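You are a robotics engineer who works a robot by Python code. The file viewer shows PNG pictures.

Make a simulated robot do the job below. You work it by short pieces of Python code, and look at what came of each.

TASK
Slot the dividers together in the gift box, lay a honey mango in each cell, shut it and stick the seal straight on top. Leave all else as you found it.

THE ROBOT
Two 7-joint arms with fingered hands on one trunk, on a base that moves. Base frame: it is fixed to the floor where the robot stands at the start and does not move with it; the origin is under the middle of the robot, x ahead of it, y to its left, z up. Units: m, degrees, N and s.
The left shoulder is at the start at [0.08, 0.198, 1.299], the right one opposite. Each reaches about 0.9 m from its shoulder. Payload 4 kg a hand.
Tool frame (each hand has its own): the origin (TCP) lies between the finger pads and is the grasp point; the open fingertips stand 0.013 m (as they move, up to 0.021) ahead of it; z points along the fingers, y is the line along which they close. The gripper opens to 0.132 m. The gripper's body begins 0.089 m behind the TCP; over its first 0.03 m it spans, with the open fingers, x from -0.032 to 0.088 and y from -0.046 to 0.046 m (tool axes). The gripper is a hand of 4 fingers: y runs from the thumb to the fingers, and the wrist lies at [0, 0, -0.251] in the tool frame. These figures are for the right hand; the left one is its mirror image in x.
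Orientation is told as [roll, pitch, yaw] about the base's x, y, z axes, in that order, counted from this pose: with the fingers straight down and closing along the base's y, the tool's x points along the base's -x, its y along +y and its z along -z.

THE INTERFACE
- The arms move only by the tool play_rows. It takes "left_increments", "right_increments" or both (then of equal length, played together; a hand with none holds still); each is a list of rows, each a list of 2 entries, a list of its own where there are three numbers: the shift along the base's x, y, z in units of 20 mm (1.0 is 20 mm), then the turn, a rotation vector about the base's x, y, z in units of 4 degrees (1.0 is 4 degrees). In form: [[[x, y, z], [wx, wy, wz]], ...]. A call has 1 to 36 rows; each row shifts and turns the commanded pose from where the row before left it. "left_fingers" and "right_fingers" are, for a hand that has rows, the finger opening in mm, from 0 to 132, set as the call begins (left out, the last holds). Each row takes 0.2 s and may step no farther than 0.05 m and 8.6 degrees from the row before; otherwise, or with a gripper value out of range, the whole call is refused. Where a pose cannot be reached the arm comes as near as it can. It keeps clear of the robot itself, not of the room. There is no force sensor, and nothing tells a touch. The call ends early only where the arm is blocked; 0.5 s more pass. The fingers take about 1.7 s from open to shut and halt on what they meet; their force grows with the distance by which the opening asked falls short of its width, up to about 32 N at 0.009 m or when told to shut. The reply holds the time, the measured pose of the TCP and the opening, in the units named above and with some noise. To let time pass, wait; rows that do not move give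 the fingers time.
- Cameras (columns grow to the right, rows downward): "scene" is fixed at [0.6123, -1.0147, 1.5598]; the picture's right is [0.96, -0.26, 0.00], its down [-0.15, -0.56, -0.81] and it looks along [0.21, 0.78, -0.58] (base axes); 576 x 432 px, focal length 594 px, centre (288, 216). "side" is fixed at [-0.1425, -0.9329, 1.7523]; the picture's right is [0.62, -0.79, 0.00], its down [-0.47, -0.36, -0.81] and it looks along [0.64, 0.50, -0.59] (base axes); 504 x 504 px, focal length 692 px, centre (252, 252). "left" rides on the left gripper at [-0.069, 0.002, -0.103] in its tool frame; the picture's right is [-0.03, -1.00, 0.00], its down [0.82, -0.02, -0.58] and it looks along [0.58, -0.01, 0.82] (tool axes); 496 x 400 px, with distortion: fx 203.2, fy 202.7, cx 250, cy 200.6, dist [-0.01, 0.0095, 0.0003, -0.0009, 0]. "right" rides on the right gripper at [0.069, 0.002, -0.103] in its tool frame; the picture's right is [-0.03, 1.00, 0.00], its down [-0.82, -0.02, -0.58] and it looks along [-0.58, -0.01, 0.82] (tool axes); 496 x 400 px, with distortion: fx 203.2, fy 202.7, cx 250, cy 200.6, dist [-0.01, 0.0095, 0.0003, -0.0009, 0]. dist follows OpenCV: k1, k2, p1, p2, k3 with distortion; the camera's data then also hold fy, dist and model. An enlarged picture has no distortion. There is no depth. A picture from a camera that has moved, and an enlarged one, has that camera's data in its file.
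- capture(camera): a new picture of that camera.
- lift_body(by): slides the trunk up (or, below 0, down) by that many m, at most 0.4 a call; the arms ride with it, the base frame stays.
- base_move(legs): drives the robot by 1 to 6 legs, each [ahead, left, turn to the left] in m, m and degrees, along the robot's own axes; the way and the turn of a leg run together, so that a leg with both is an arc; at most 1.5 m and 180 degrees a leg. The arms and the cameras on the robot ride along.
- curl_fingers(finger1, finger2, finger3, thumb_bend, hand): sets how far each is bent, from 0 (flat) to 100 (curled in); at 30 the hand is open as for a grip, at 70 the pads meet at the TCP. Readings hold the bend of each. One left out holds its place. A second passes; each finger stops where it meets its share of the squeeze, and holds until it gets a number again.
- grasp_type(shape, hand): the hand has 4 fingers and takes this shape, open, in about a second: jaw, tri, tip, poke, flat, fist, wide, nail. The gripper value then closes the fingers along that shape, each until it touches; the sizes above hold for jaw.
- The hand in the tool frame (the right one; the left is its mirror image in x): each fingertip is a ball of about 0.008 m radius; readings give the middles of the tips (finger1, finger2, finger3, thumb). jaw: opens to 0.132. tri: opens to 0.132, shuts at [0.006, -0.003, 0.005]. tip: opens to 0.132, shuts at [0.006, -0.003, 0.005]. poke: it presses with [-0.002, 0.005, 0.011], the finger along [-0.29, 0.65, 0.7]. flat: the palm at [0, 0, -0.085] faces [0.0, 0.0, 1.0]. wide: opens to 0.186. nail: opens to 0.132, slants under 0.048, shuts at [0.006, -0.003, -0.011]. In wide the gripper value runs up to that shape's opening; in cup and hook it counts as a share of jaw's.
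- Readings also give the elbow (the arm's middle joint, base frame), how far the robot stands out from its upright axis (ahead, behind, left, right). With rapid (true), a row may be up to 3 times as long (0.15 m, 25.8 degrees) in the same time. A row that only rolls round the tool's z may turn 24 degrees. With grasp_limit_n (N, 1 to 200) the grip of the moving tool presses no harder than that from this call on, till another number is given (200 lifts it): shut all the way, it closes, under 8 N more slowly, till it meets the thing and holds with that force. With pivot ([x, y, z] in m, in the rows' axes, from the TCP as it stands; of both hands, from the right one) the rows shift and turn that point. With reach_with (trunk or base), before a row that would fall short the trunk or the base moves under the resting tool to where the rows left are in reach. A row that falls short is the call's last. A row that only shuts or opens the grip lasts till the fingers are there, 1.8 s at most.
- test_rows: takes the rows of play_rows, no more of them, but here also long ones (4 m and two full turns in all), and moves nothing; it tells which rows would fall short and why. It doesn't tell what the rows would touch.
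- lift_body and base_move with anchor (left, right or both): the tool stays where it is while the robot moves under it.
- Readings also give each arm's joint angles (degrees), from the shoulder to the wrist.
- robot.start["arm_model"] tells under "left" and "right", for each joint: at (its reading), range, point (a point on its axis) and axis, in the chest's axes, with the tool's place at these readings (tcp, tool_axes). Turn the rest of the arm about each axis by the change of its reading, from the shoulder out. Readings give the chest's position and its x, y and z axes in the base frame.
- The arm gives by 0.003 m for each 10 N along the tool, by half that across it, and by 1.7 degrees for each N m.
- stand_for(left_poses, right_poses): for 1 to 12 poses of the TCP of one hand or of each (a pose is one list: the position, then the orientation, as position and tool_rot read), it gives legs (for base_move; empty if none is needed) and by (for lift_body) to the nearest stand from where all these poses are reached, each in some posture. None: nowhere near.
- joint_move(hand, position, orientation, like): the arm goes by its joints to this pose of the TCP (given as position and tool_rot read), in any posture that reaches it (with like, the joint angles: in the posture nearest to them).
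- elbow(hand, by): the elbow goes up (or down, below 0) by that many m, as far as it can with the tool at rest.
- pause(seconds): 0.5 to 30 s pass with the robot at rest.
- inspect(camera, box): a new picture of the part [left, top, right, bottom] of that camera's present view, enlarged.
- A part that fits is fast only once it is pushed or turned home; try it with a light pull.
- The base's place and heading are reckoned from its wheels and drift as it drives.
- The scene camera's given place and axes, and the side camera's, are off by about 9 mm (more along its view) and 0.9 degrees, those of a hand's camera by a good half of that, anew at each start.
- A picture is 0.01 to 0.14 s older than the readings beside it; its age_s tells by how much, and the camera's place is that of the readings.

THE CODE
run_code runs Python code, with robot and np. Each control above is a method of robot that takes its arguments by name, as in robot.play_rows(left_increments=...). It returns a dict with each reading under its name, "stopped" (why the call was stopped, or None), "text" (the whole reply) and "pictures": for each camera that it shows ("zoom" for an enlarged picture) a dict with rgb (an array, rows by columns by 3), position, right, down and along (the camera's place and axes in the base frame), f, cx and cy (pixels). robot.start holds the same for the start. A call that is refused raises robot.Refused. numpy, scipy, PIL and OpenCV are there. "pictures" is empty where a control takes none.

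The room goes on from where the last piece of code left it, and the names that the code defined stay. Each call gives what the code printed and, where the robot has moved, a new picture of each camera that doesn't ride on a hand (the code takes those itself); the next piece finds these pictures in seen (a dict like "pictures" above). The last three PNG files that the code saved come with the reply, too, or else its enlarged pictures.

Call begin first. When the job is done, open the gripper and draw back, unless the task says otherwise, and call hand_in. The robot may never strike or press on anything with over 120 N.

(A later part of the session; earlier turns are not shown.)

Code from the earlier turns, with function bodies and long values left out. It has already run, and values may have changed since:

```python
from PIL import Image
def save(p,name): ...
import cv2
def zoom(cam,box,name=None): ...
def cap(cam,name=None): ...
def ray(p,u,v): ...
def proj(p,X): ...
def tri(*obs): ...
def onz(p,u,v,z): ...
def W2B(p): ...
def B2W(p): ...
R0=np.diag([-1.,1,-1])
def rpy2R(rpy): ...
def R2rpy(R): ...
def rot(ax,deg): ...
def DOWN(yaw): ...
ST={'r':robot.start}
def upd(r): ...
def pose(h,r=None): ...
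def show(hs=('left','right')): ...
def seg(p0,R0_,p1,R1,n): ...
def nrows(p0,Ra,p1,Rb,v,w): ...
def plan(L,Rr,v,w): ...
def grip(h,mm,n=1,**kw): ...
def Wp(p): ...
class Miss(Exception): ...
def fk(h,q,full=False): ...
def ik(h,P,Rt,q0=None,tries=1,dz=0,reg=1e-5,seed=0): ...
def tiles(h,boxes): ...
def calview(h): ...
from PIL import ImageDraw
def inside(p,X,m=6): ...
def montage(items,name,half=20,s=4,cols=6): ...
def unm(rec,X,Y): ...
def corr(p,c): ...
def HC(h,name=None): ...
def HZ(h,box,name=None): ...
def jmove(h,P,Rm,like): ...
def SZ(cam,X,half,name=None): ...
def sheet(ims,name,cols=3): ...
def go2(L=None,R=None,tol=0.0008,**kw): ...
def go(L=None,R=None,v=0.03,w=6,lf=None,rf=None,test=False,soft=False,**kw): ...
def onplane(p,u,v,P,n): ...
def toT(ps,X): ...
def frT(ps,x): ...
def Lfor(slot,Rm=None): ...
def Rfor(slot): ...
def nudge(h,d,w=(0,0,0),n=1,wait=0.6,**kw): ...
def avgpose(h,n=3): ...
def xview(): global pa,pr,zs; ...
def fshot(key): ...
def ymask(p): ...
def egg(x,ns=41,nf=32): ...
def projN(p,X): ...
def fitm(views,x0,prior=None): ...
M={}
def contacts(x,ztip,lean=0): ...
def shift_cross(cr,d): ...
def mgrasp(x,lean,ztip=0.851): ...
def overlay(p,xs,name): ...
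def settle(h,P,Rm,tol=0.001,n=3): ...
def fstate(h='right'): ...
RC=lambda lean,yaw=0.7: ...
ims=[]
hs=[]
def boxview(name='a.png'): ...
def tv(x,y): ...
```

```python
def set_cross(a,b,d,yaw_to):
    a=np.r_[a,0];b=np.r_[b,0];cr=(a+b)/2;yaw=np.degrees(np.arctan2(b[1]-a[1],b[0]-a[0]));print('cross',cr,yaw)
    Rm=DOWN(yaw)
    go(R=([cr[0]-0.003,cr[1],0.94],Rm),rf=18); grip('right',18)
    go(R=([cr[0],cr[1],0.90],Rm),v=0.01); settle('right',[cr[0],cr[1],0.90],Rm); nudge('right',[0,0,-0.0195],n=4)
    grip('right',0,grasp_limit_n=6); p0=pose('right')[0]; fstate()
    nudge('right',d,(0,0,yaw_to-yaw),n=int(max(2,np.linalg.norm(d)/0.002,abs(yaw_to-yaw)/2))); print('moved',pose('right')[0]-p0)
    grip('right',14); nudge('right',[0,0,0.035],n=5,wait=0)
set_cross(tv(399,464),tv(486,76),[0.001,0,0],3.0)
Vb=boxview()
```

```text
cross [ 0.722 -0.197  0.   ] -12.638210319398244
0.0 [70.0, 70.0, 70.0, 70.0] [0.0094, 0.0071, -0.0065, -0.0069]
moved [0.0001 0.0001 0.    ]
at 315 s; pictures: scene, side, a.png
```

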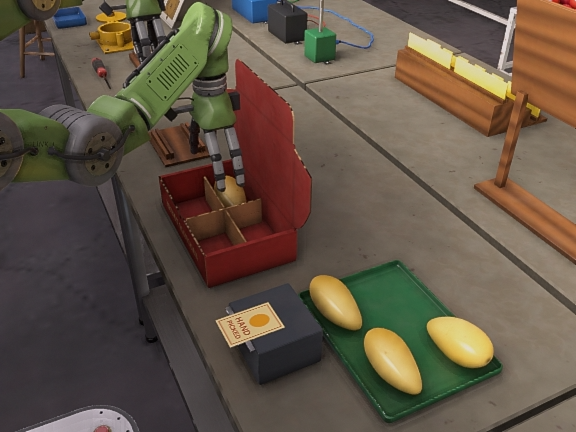

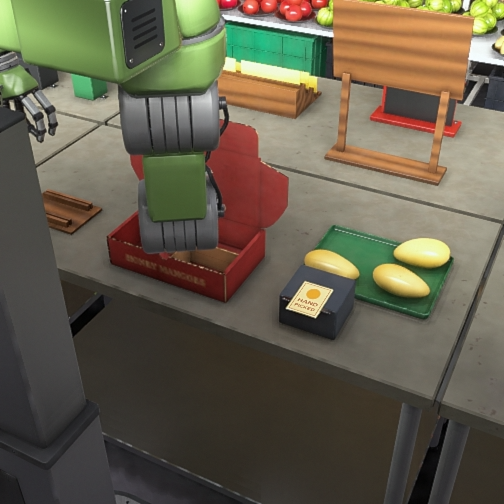

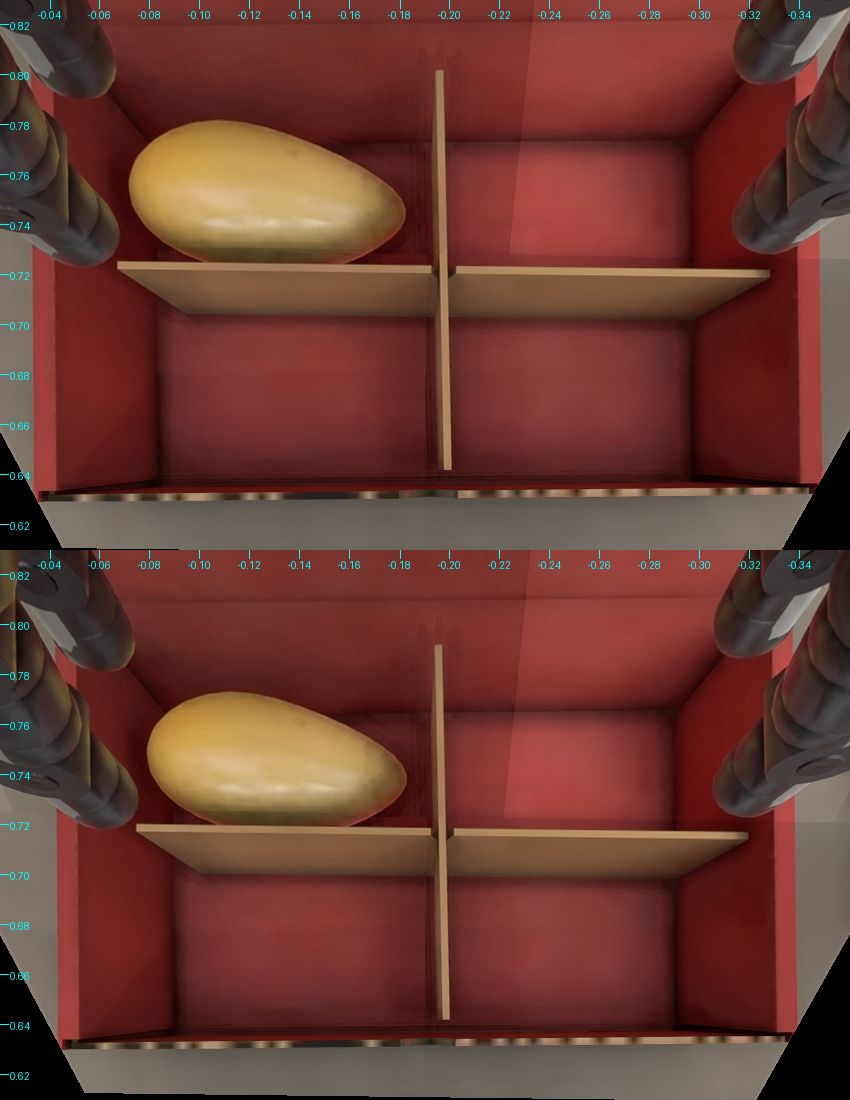

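```python
def mgrasp(x,lean,ztip,tilt=0):
    Rm=rot('z',x[3])@rot('y',-lean)@rot('x',tilt*np.sign(x[8]))@R0
    tip=np.array([x[0],x[1],ztip])+rot('z',x[3])@np.array([0,0.003*np.sign(x[8]),0])
    return tip-Rm@np.array([0,0,0.005]),Rm
def refit(nm,P,Rm):
    go(R=(P+[-0.035,0,0.11],Rm),rf=120); upd(robot.pause(seconds=0.6)); p1=HZ('right',[90,20,410,278])
    go(R=(P+[0,0,0.06],Rm)); upd(robot.pause(seconds=0.6)); p2=HZ('right',[90,20,410,278])
    x,e=fitm([p1,p2],M[nm],prior=M[nm]); print(M[nm][:5],'->',x[:5],e); overlay(p2,[x,M[nm]],'a.png'); return x
P,Rm=mgrasp(M['FL'],0,0.8415,5)
go(R=[([0.71,-0.52,0.99],DOWN(0))],v=0.035)
x=refit('FL',P,Rm); SZ('side',M['FL'][:3]+[0,0,0.05],55,'b.png')
```

```text
[ 0.8114 -0.4969  0.8531 10.1565 10.2127] -> [ 0.8114 -0.4984  0.8536 12.0136 12.8015] 0.37103283813257804
at 321 s; pictures: scene, side, a.png, b.png
```

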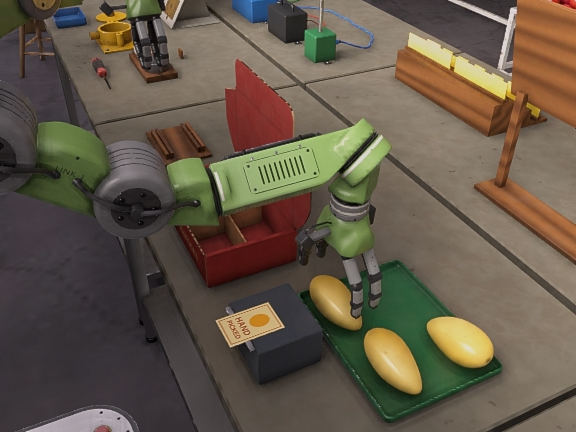

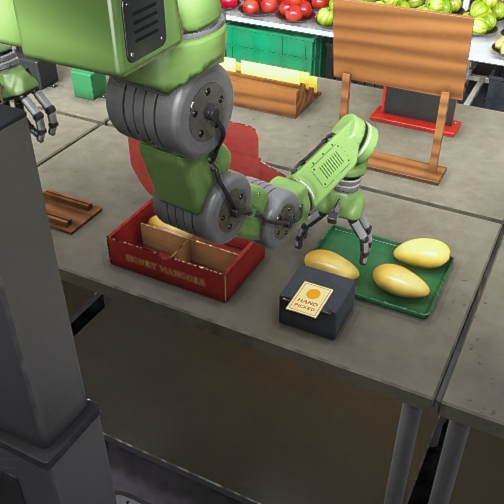

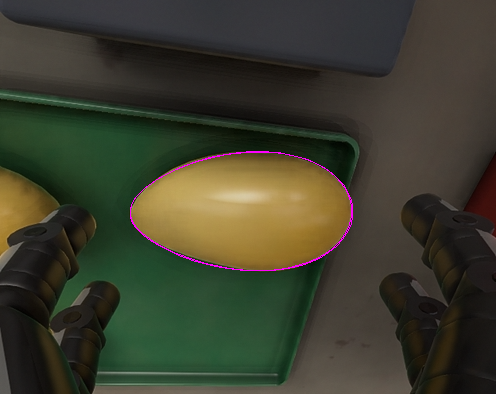

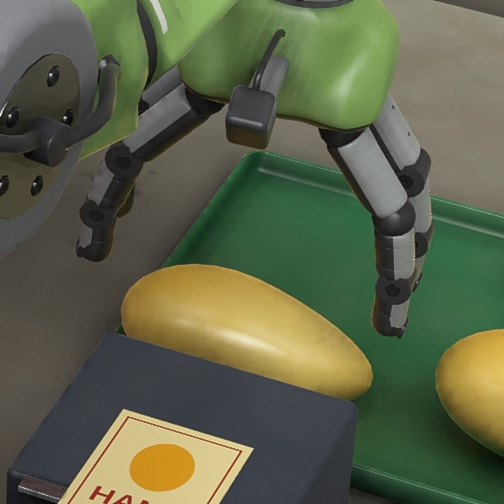

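```python
M['FL'][:5]=(M['FL'][:5]+x[:5])/2
def pick(nm,lean,ztip,tilt,op=116):
    P,Rm=mgrasp(M[nm],lean,ztip,tilt)
    go(R=(P+[0,0,0.055],Rm),v=0.01,rf=op); settle('right',P+[0,0,0.05],Rm,tol=0.0015)
    nudge('right',[0,0,-0.042],n=6); print(settle('right',P+[0,0,0.005],Rm)); nudge('right',[0,0,-0.005],n=2); print(pose('right')[0]-P)
    ims=[HZ('right',[90,90,410,348])['rgb']];s=[SZ('scene',M[nm][:3]+[0,0,0.03],45)['rgb']]
    grip('right',0,grasp_limit_n=10); fstate()
    ims+=[HZ('right',[90,90,410,348])['rgb']];s+=[SZ('scene',M[nm][:3]+[0,0,0.03],45)['rgb']]
    nudge('right',[0,0,0.025],n=8); fstate(); upd(robot.pause(seconds=1.5)); fstate()
    ims+=[HZ('right',[90,90,410,348])['rgb']];s+=[SZ('scene',M[nm][:3]+[0,0,0.03],45)['rgb']]
    sheet(ims+s,'a.png',3)
pick('FL',0,0.8415,5)
```

```text
[ 0.0008  0.0009 -0.0002]
[0.001  0.0002 0.0008]
0.089 [43.0, 43.0, 45.0, 42.0] [0.0533, 0.0535, -0.0494, -0.0563]
0.079 [44.0, 46.0, 51.0, 45.0] [0.0496, 0.0472, -0.0393, -0.0534]
0.0785 [45.0, 46.0, 51.0, 45.0] [0.0495, 0.0479, -0.0393, -0.0534]
at 339 s; pictures: scene, side, a.png
```

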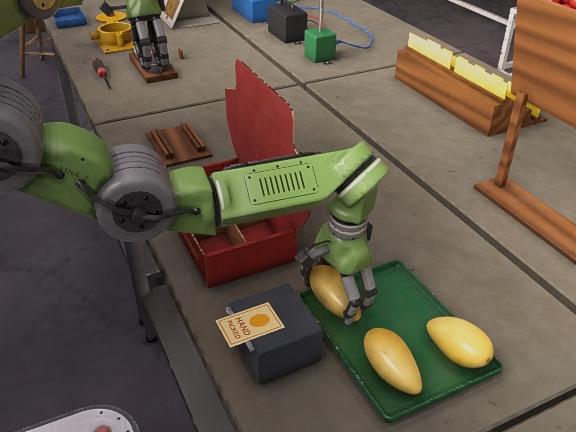

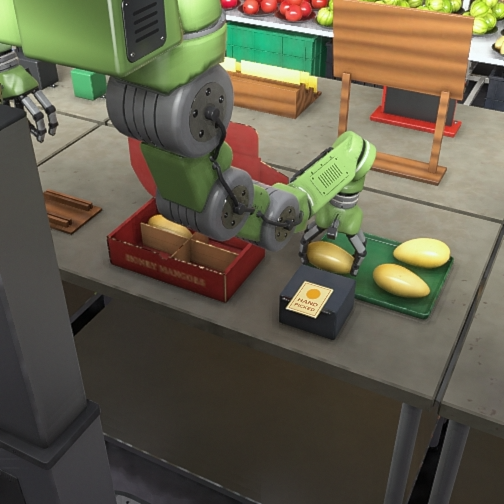

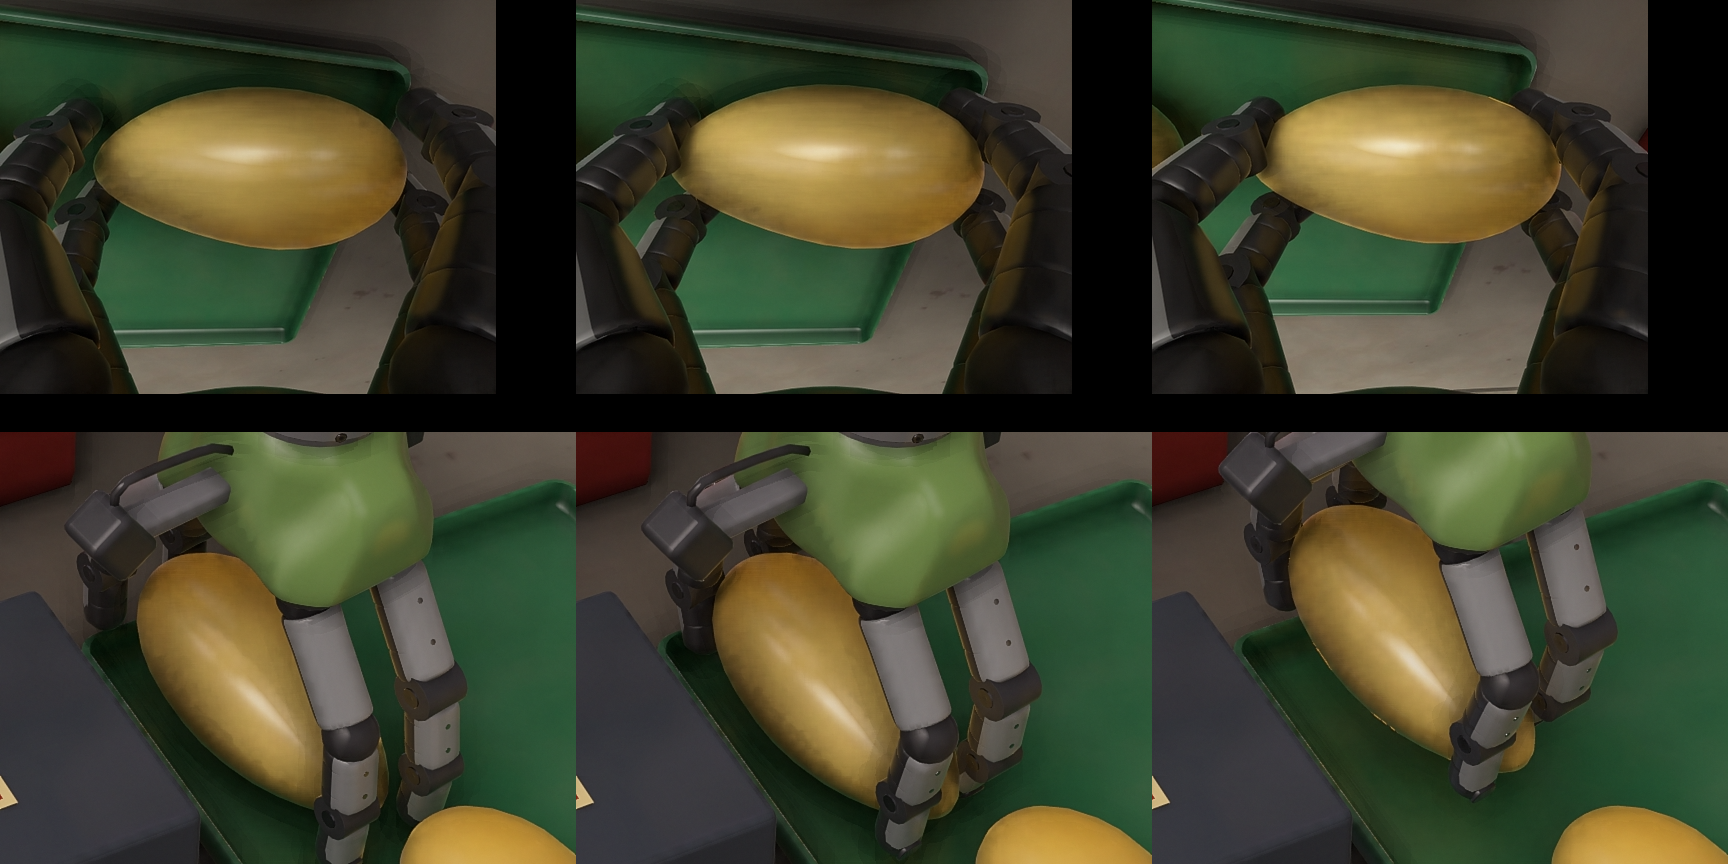

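```python
def carry(cell,lean,yaw=0.4,via=-0.52):
    p0,Ra=pose('right'); Rc=RC(lean,yaw)
    go(R=([p0[0],p0[1],0.965],Ra),v=0.015)
    go(R=[([0.71,min(via,p0[1]) if p0[0]>0.85 else via,0.968],Rc),([0.71,cell[1],0.968],Rc),([cell[0],cell[1],0.94],Rc)],v=0.02,w=4); fstate()
    go(R=([cell[0],cell[1],0.915],Rc),v=0.008); print(settle('right',[cell[0],cell[1],0.912],Rc)); fstate()
    ph=HC('right','a.png'); zoom('scene',[140,120,320,290],'b.png'); return ph
ph=carry([0.682,-0.125],0)
```

```text
0.0775 [45.0, 46.0, 52.0, 45.0] [0.0494, 0.0466, -0.0393, -0.0521]
[-0.      0.0008 -0.0005]
0.077 [45.0, 46.0, 52.0, 45.0] [0.0494, 0.0466, -0.0381, -0.0521]
at 352 s; pictures: scene, side, a.png, b.png
```

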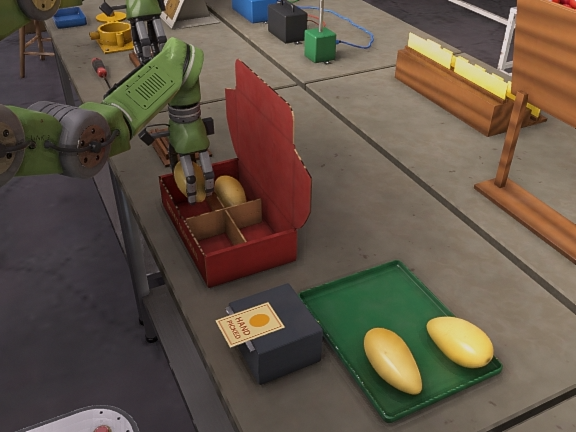

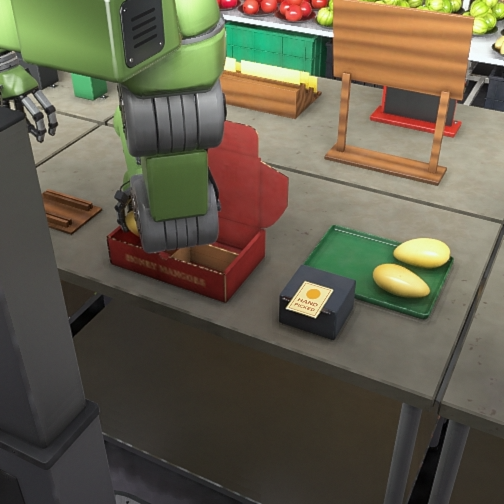

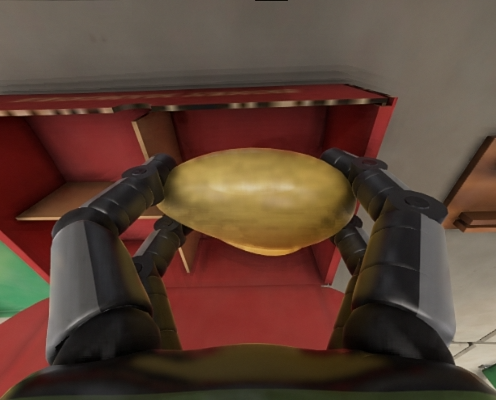

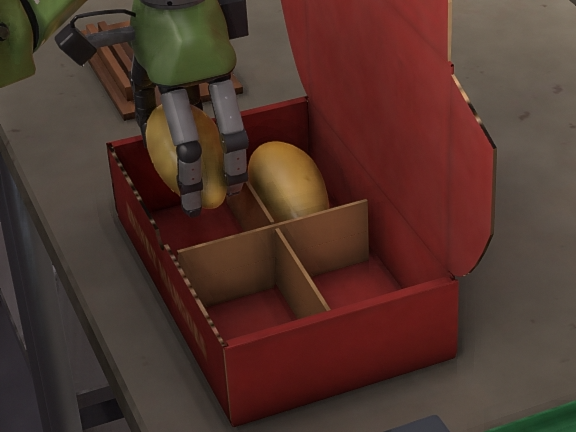

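```python
def lower(zend):
    ims=[];hs=[]
    for z in(0.885,0.862,zend):
        nudge('right',[0,0,z-pose('right')[0][2]],n=6); fstate(); print(pose('right')[0])
        ims.append(zoom('scene',[150,150,320,278])['rgb']); hs.append(cap('right')['rgb'])
    sheet(ims+hs,'a.png',3)
def release(mm):
    ims=[];hs=[]
    grip('right',90); grip('right',mm); upd(robot.pause(seconds=0.5)); fstate()
    ims.append(zoom('scene',[150,150,320,278])['rgb']); hs.append(cap('right')['rgb'])
    for dz in(0.02,0.045):
        nudge('right',[0,0,dz],n=8); fstate()
        ims.append(zoom('scene',[150,150,320,278])['rgb']); hs.append(cap('right')['rgb'])
    sheet(ims+hs,'b.png',3)
lower(0.8445)
```

```text
0.077 [45.0, 46.0, 52.0, 45.0] [0.0494, 0.0466, -0.0381, -0.0521]
[ 0.6825 -0.125   0.8866]
0.0769 [45.0, 46.0, 52.0, 45.0] [0.0494, 0.0466, -0.0381, -0.0514]
[ 0.6822 -0.1253  0.8614]
0.0767 [45.0, 46.0, 52.0, 46.0] [0.0494, 0.0466, -0.0381, -0.0514]
[ 0.6808 -0.1245  0.8465]
at 358 s; pictures: scene, side, a.png
```

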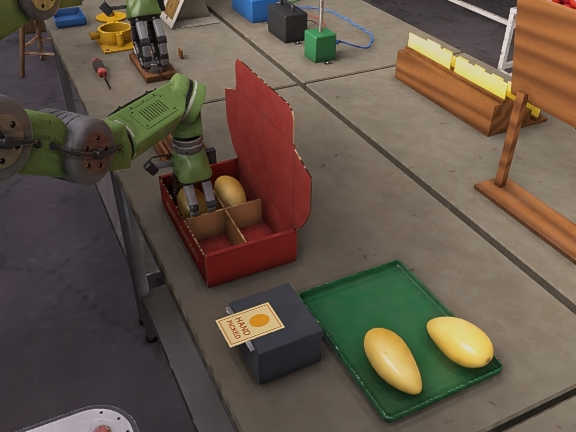

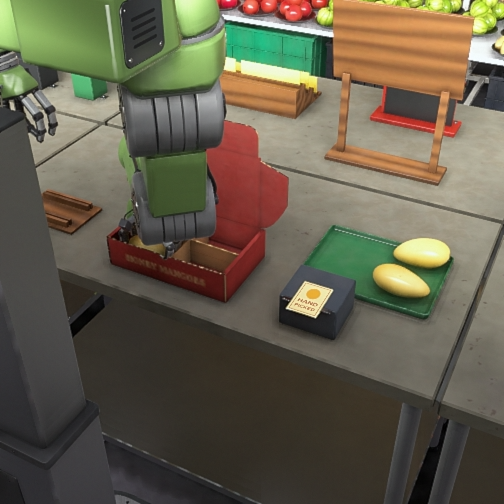

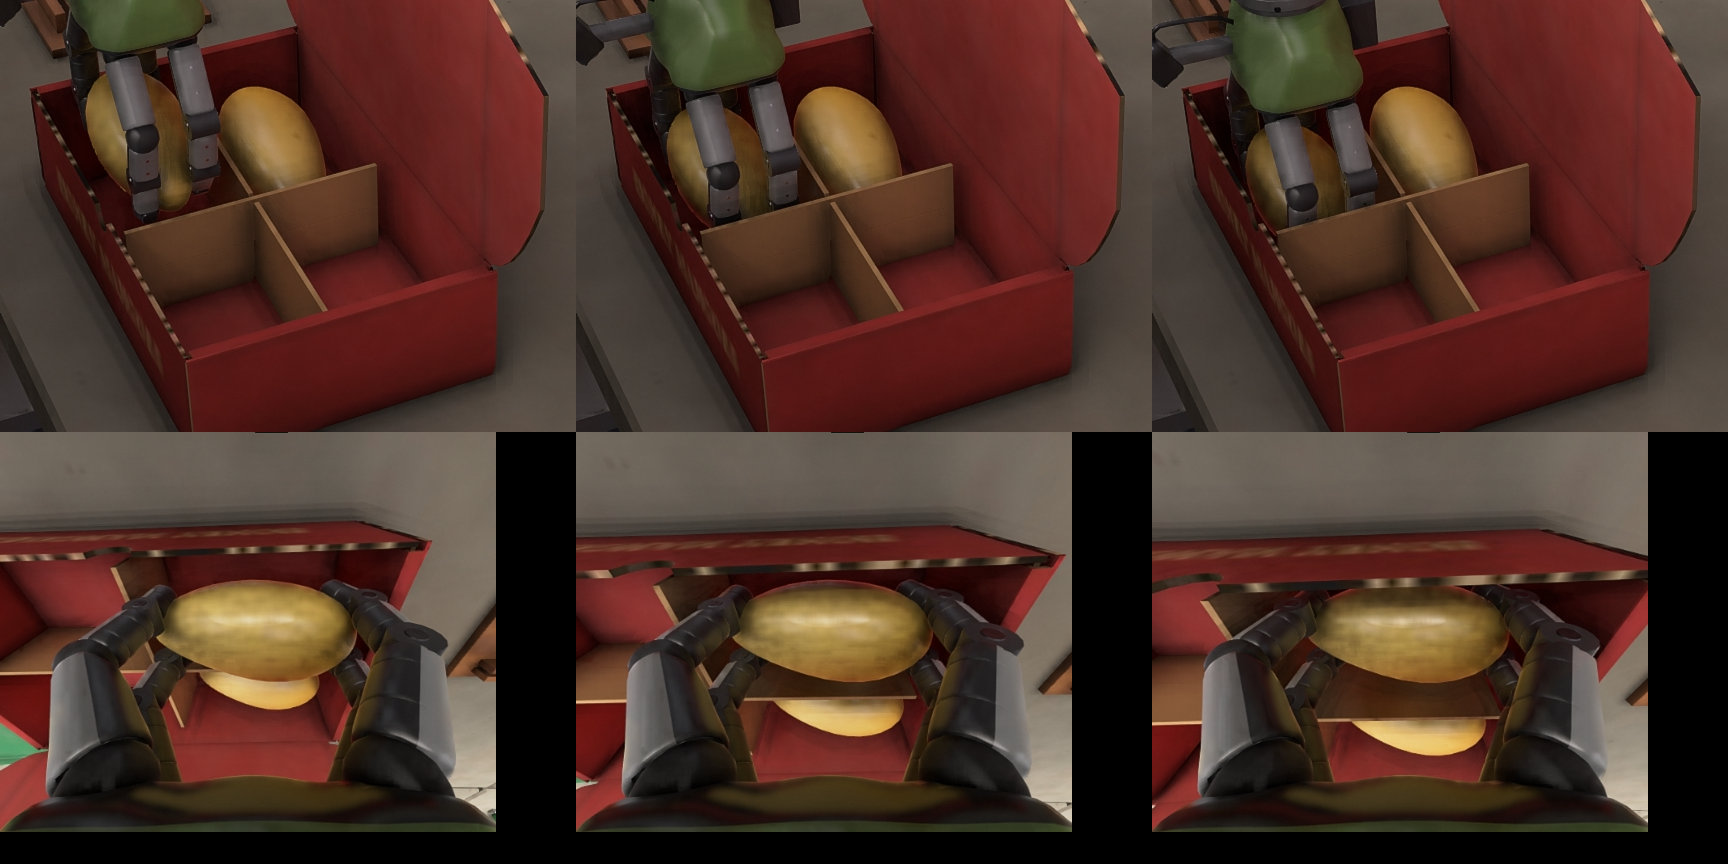

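```python
release(100)
nudge('right',[0,0,0.04],n=3,wait=0); Vb=boxview()
```

```text
0.1002 [40.0, 40.0, 40.0, 40.0] [0.0583, 0.0581, -0.0572, -0.0573]
0.1003 [40.0, 40.0, 40.0, 40.0] [0.0582, 0.0581, -0.0572, -0.0573]
0.1003 [40.0, 40.0, 40.0, 40.0] [0.0582, 0.0581, -0.0572, -0.0573]
OFF right [-0.0014 -0.0035  0.0003] 0.4
at 369 s; pictures: scene, side, b.png, a.png
```

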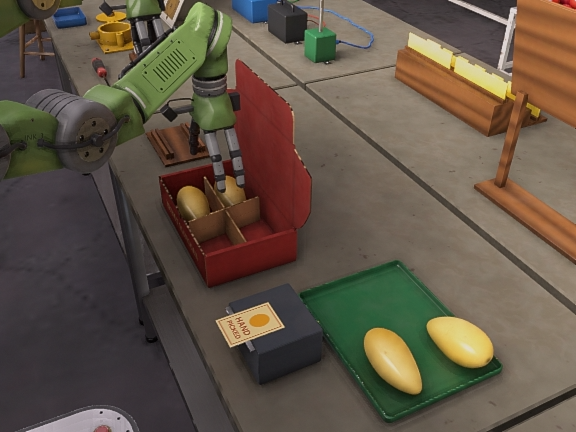

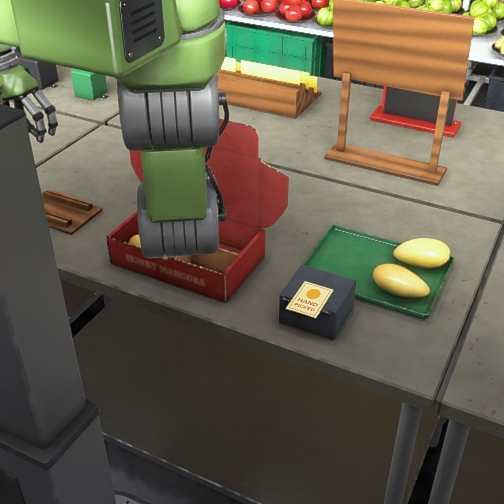

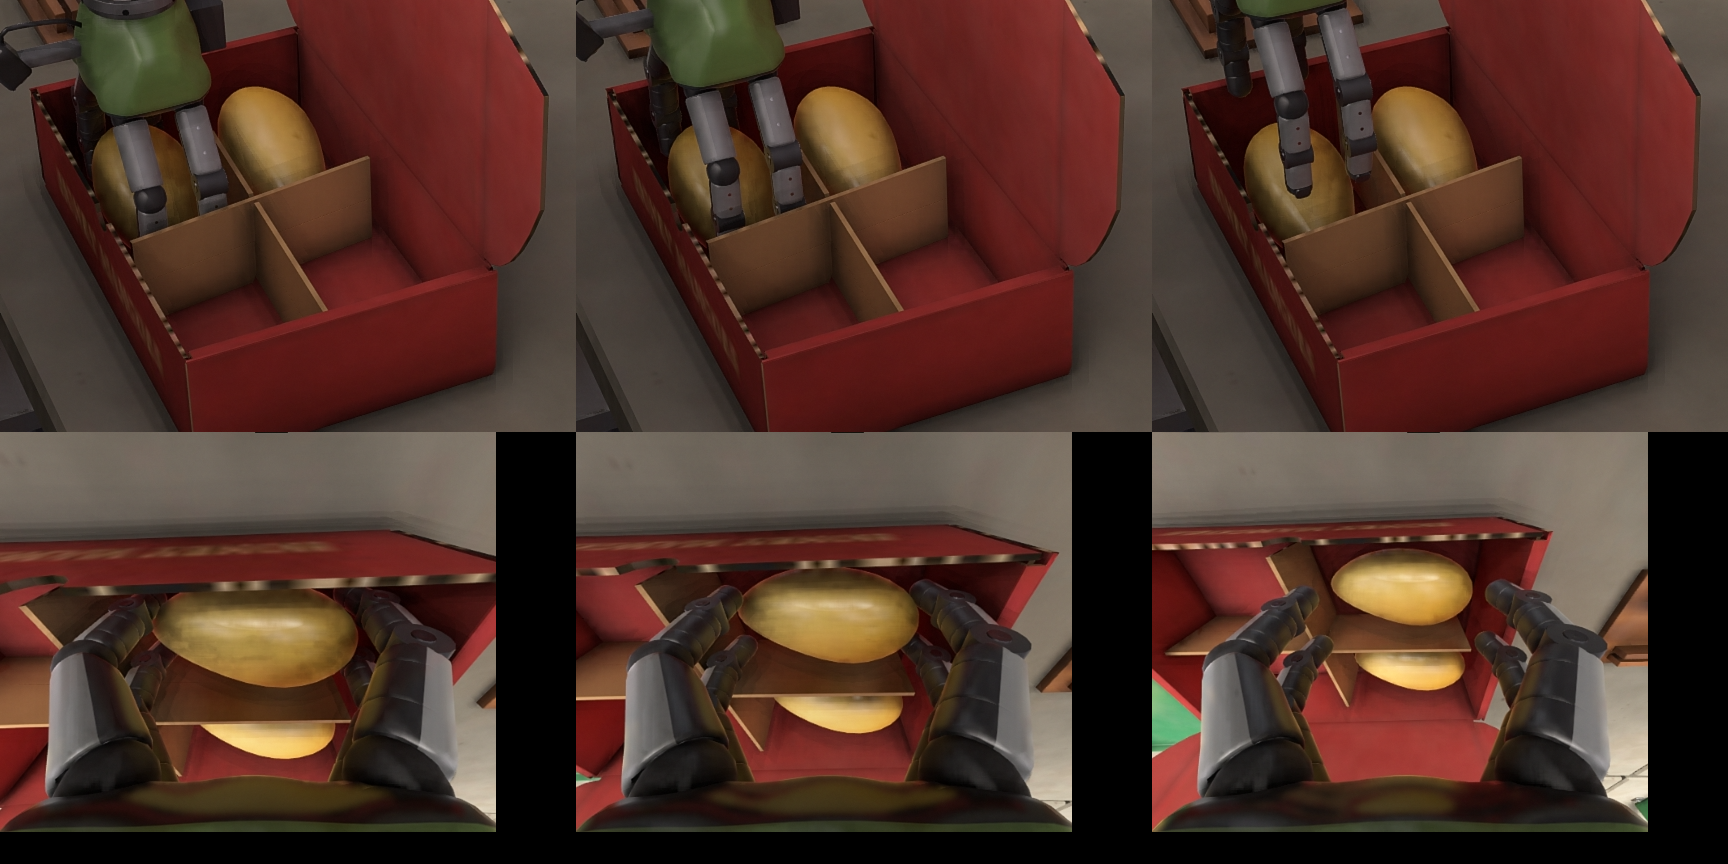

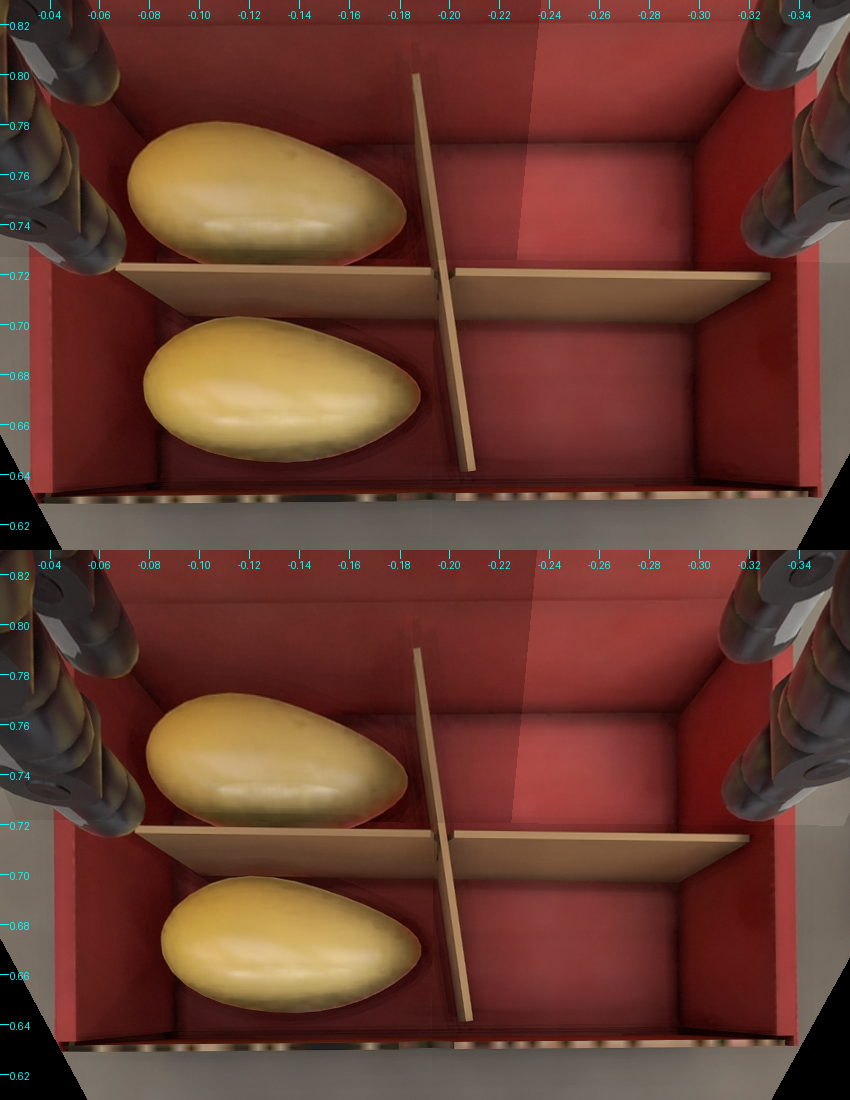

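```python
set_cross(tv(471.5,470),tv(416,74),[0.001,0.013,0],1.0)
Vb=boxview()
```

```text
cross [ 0.7212 -0.1975  0.    ] 7.97812451559208
OFF right [ 0.0032 -0.0006 -0.0011] 0.6
0.0 [70.0, 70.0, 70.0, 70.0] [0.0063, 0.007, -0.0072, -0.0076]
moved [ 0.0023  0.0151 -0.0019]
at 386 s; pictures: scene, side, a.png
```

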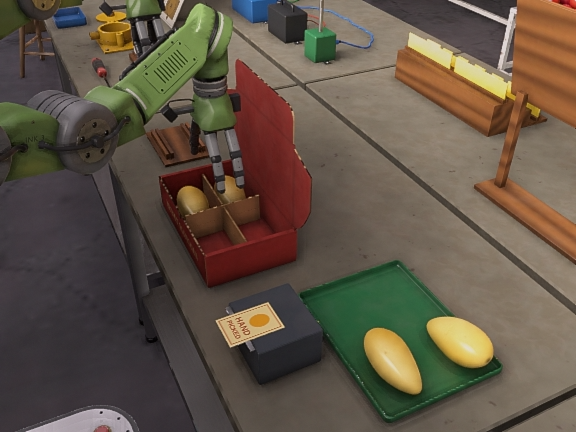

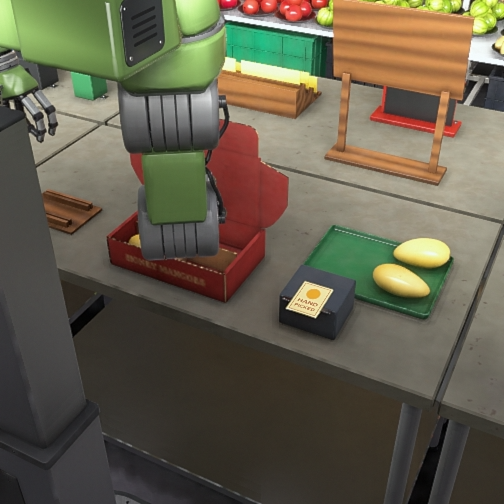

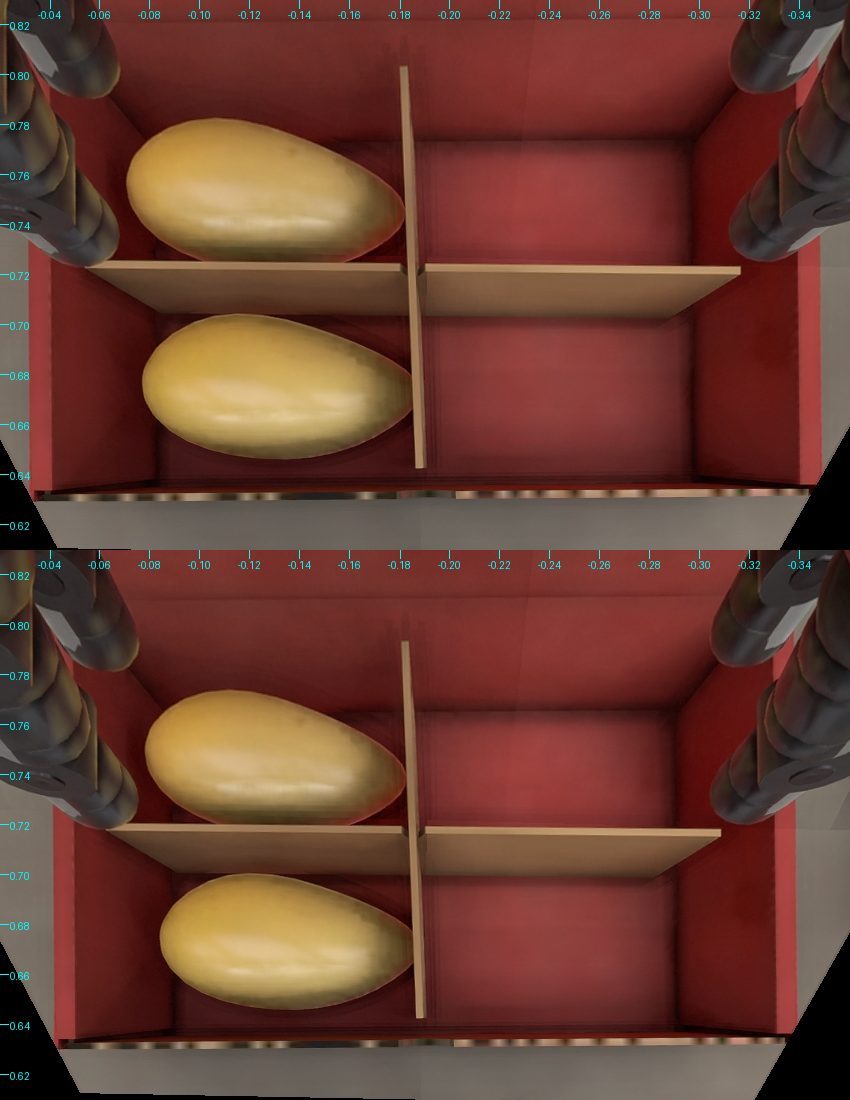

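```python
pL,RL=pose('left')
go(L=([0.66,0.27,1.05],RL),R=([0.70,-0.25,1.0],DOWN(0.9)))
upd(robot.base_move(legs=[[0.01,-0.13,0]])); show()
Vb=boxview()
```

```text
left W [0.6701 0.136  1.0496] rpyW [ 19.8   0.  179.7] w 0.0307 j [50.6, 20.3, 64.2, 14.2, 75.9, -150.7, -74.6] elb [ 0.475  -0.0111  1.2749]
right W [ 0.7091 -0.3839  1.0001] rpyW [-0.1 -0.2  0.7] w 0.1317 j [-28.4, -11.1, 68.8, 51.0, 53.0, -139.2, -9.2] elb [ 0.4409 -0.5232  1.1877]
t 389.5 base [0.313, -0.3396, 10.2] chest [ 0.2509 -0.3903  1.4127]
at 393 s; pictures: scene, side, a.png
```

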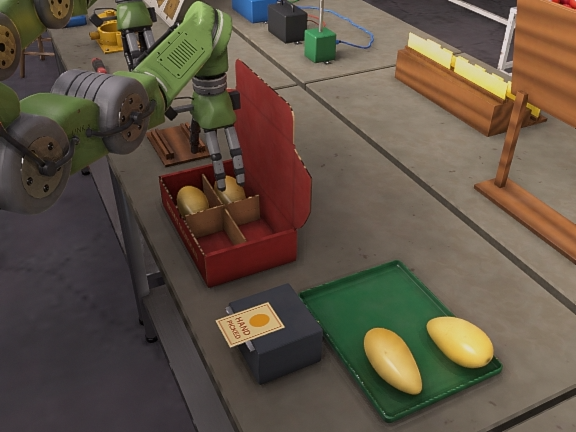

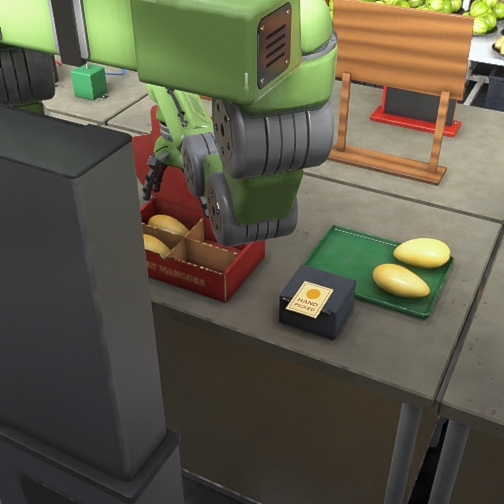

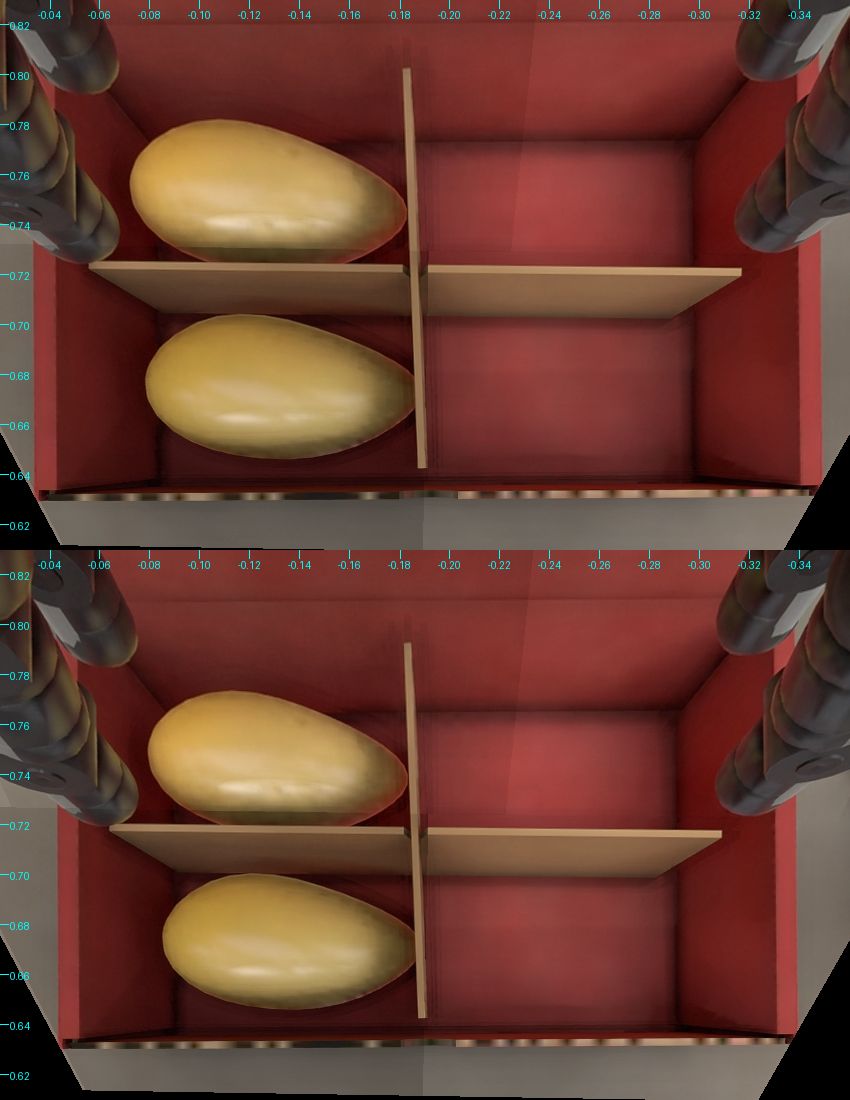

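```python
MV2=[]
go(R=[([0.71,-0.52,1.0],DOWN(0))],v=0.035)
for P,Rm in [([0.80,-0.65,0.97],DOWN(0)),([0.90,-0.65,0.97],rot('y',-8)@DOWN(5)),([0.87,-0.60,0.97],DOWN(-70))]:
    go(R=(P,Rm),w=8); upd(robot.pause(seconds=0.6))
    p=HC('right'); c=proj(p,[0.89,-0.65,0.85]); 
    x0=int(np.clip(c[0]-150,0,196));y0=int(np.clip(c[1]-120,0,160))
    MV2.append(HZ('right',[x0,y0,x0+300,y0+240]))
for nm in('BR','FR'):
    x,e=fitm(MV2,M[nm]); print(nm,M[nm],'\n  ',x,e); M[nm]=x
ims=[]
for p in MV2:
    im=p['rgb'].copy()
    for nm in('BR','FR'): cv2.polylines(im,[cv2.convexHull(projN(p,egg(M[nm])).astype(np.int32))],True,(255,0,255),1)
    ims.append(im)
sheet(ims,'a.png',3)
```

```text
OFF right [-0.0013  0.0014 -0.0026] 0.3
BR [  0.9482  -0.6527   0.8526   9.5206 -11.7595   0.0602   0.0335   0.0337  -0.2024  -0.0629  -0.0034] 
   [ 0.9467 -0.653   0.8549 11.9527 -9.8068  0.0605  0.0336  0.0325 -0.2031 -0.0587 -0.001 ] 0.5190724949182766
FR [ 0.8296 -0.6453  0.8519  5.1337  9.3286  0.0609  0.0324  0.0261  0.1965 -0.0095  0.0012] 
   [ 0.8286 -0.6449  0.8561  5.3196  8.9662  0.0596  0.0323  0.027   0.2267 -0.0491  0.0014] 0.7710728577295072
at 404 s; pictures: scene, side, a.png
```

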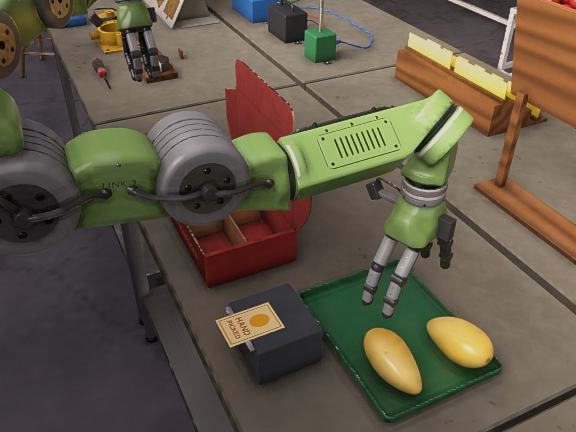

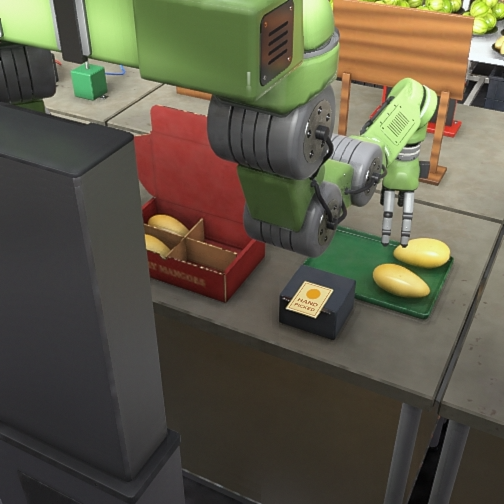

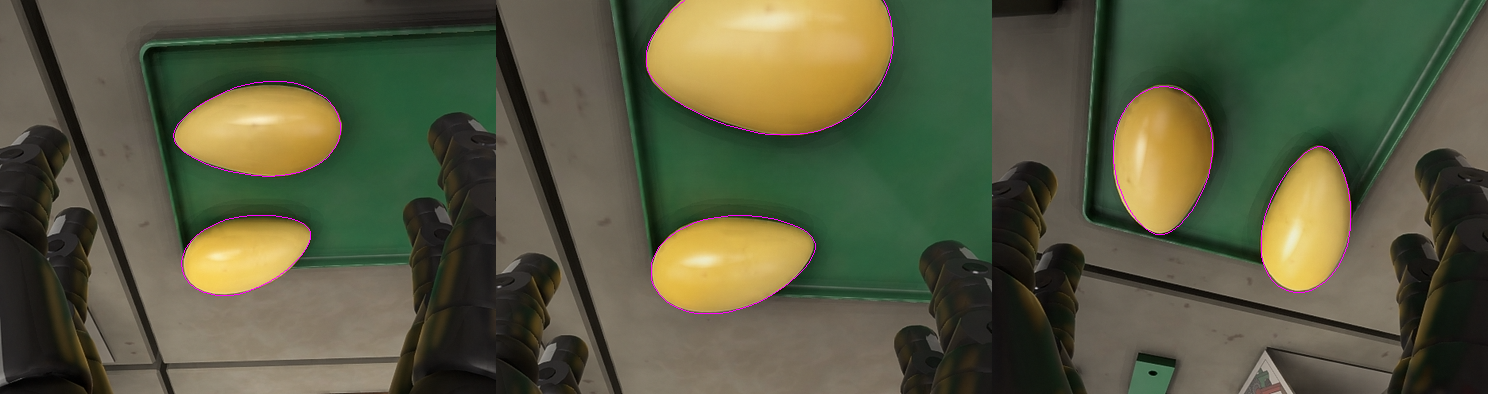

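```python
M['BR'][3]=11.0
P,Rm=mgrasp(M['BR'],4,0.8425,5)
go(R=(P+[-0.01,0,0.16],Rm),w=8,rf=118)
upd(robot.lift_body(by=1.315-ST['r']['chest position'][2])); show()
go(R=[(P+[0,0,0.055],Rm),(P,Rm)],test=True,v=0.01)
go(R=(P+[0,0,0.065],Rm)); upd(robot.pause(seconds=0.6)); p2=HZ('right',[90,20,410,278]); overlay(p2,[M['BR']],'a.png')
```

```text
left W [0.6706 0.1403 0.948 ] rpyW [ 20.   -0.1 179.6] w 0.0307 j [50.7, 20.0, 63.3, 15.2, 75.4, -150.1, -75.2] elb [ 0.4756 -0.0134  1.1767]
right W [ 0.9369 -0.6569  0.9088] rpyW [-4.6 -4.  11.1] w 0.1176 j [5.4, 41.6, 25.1, 30.3, 33.3, -111.9, -69.9] elb [ 0.607  -0.6116  1.1576]
t 408.0 base [0.3129, -0.3392, 10.2] chest [ 0.2534 -0.3861  1.316 ]
every row is in reach
at 409 s; pictures: scene, side, a.png
```

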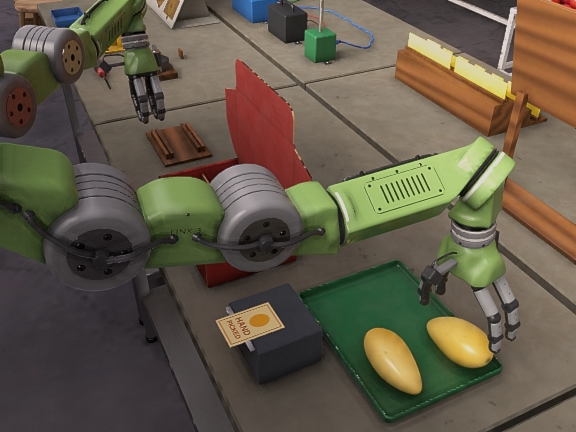

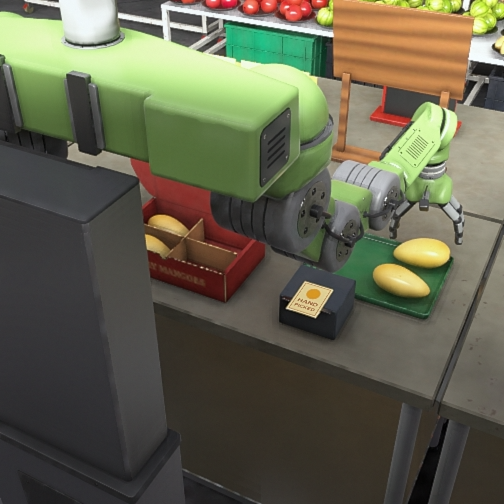

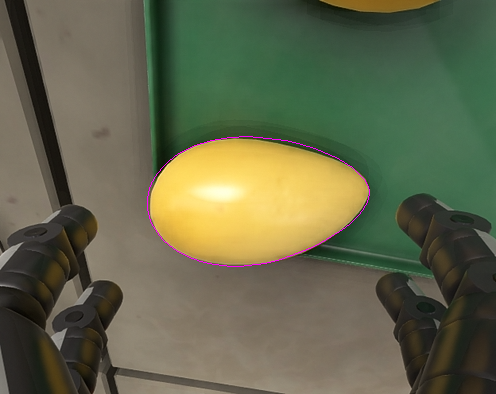

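```python
pick('BR',4,0.8425,5)
```

```text
[-0.0001  0.0006 -0.0001]
[-0.0008 -0.      0.0008]
0.0919 [45.0, 42.0, 41.0, 42.0] [0.0494, 0.0552, -0.0575, -0.056]
0.0831 [51.0, 43.0, 42.0, 45.0] [0.0404, 0.0523, -0.0542, -0.0504]
0.0831 [51.0, 43.0, 42.0, 45.0] [0.0404, 0.0523, -0.0542, -0.0504]
at 426 s; pictures: scene, side, a.png
```

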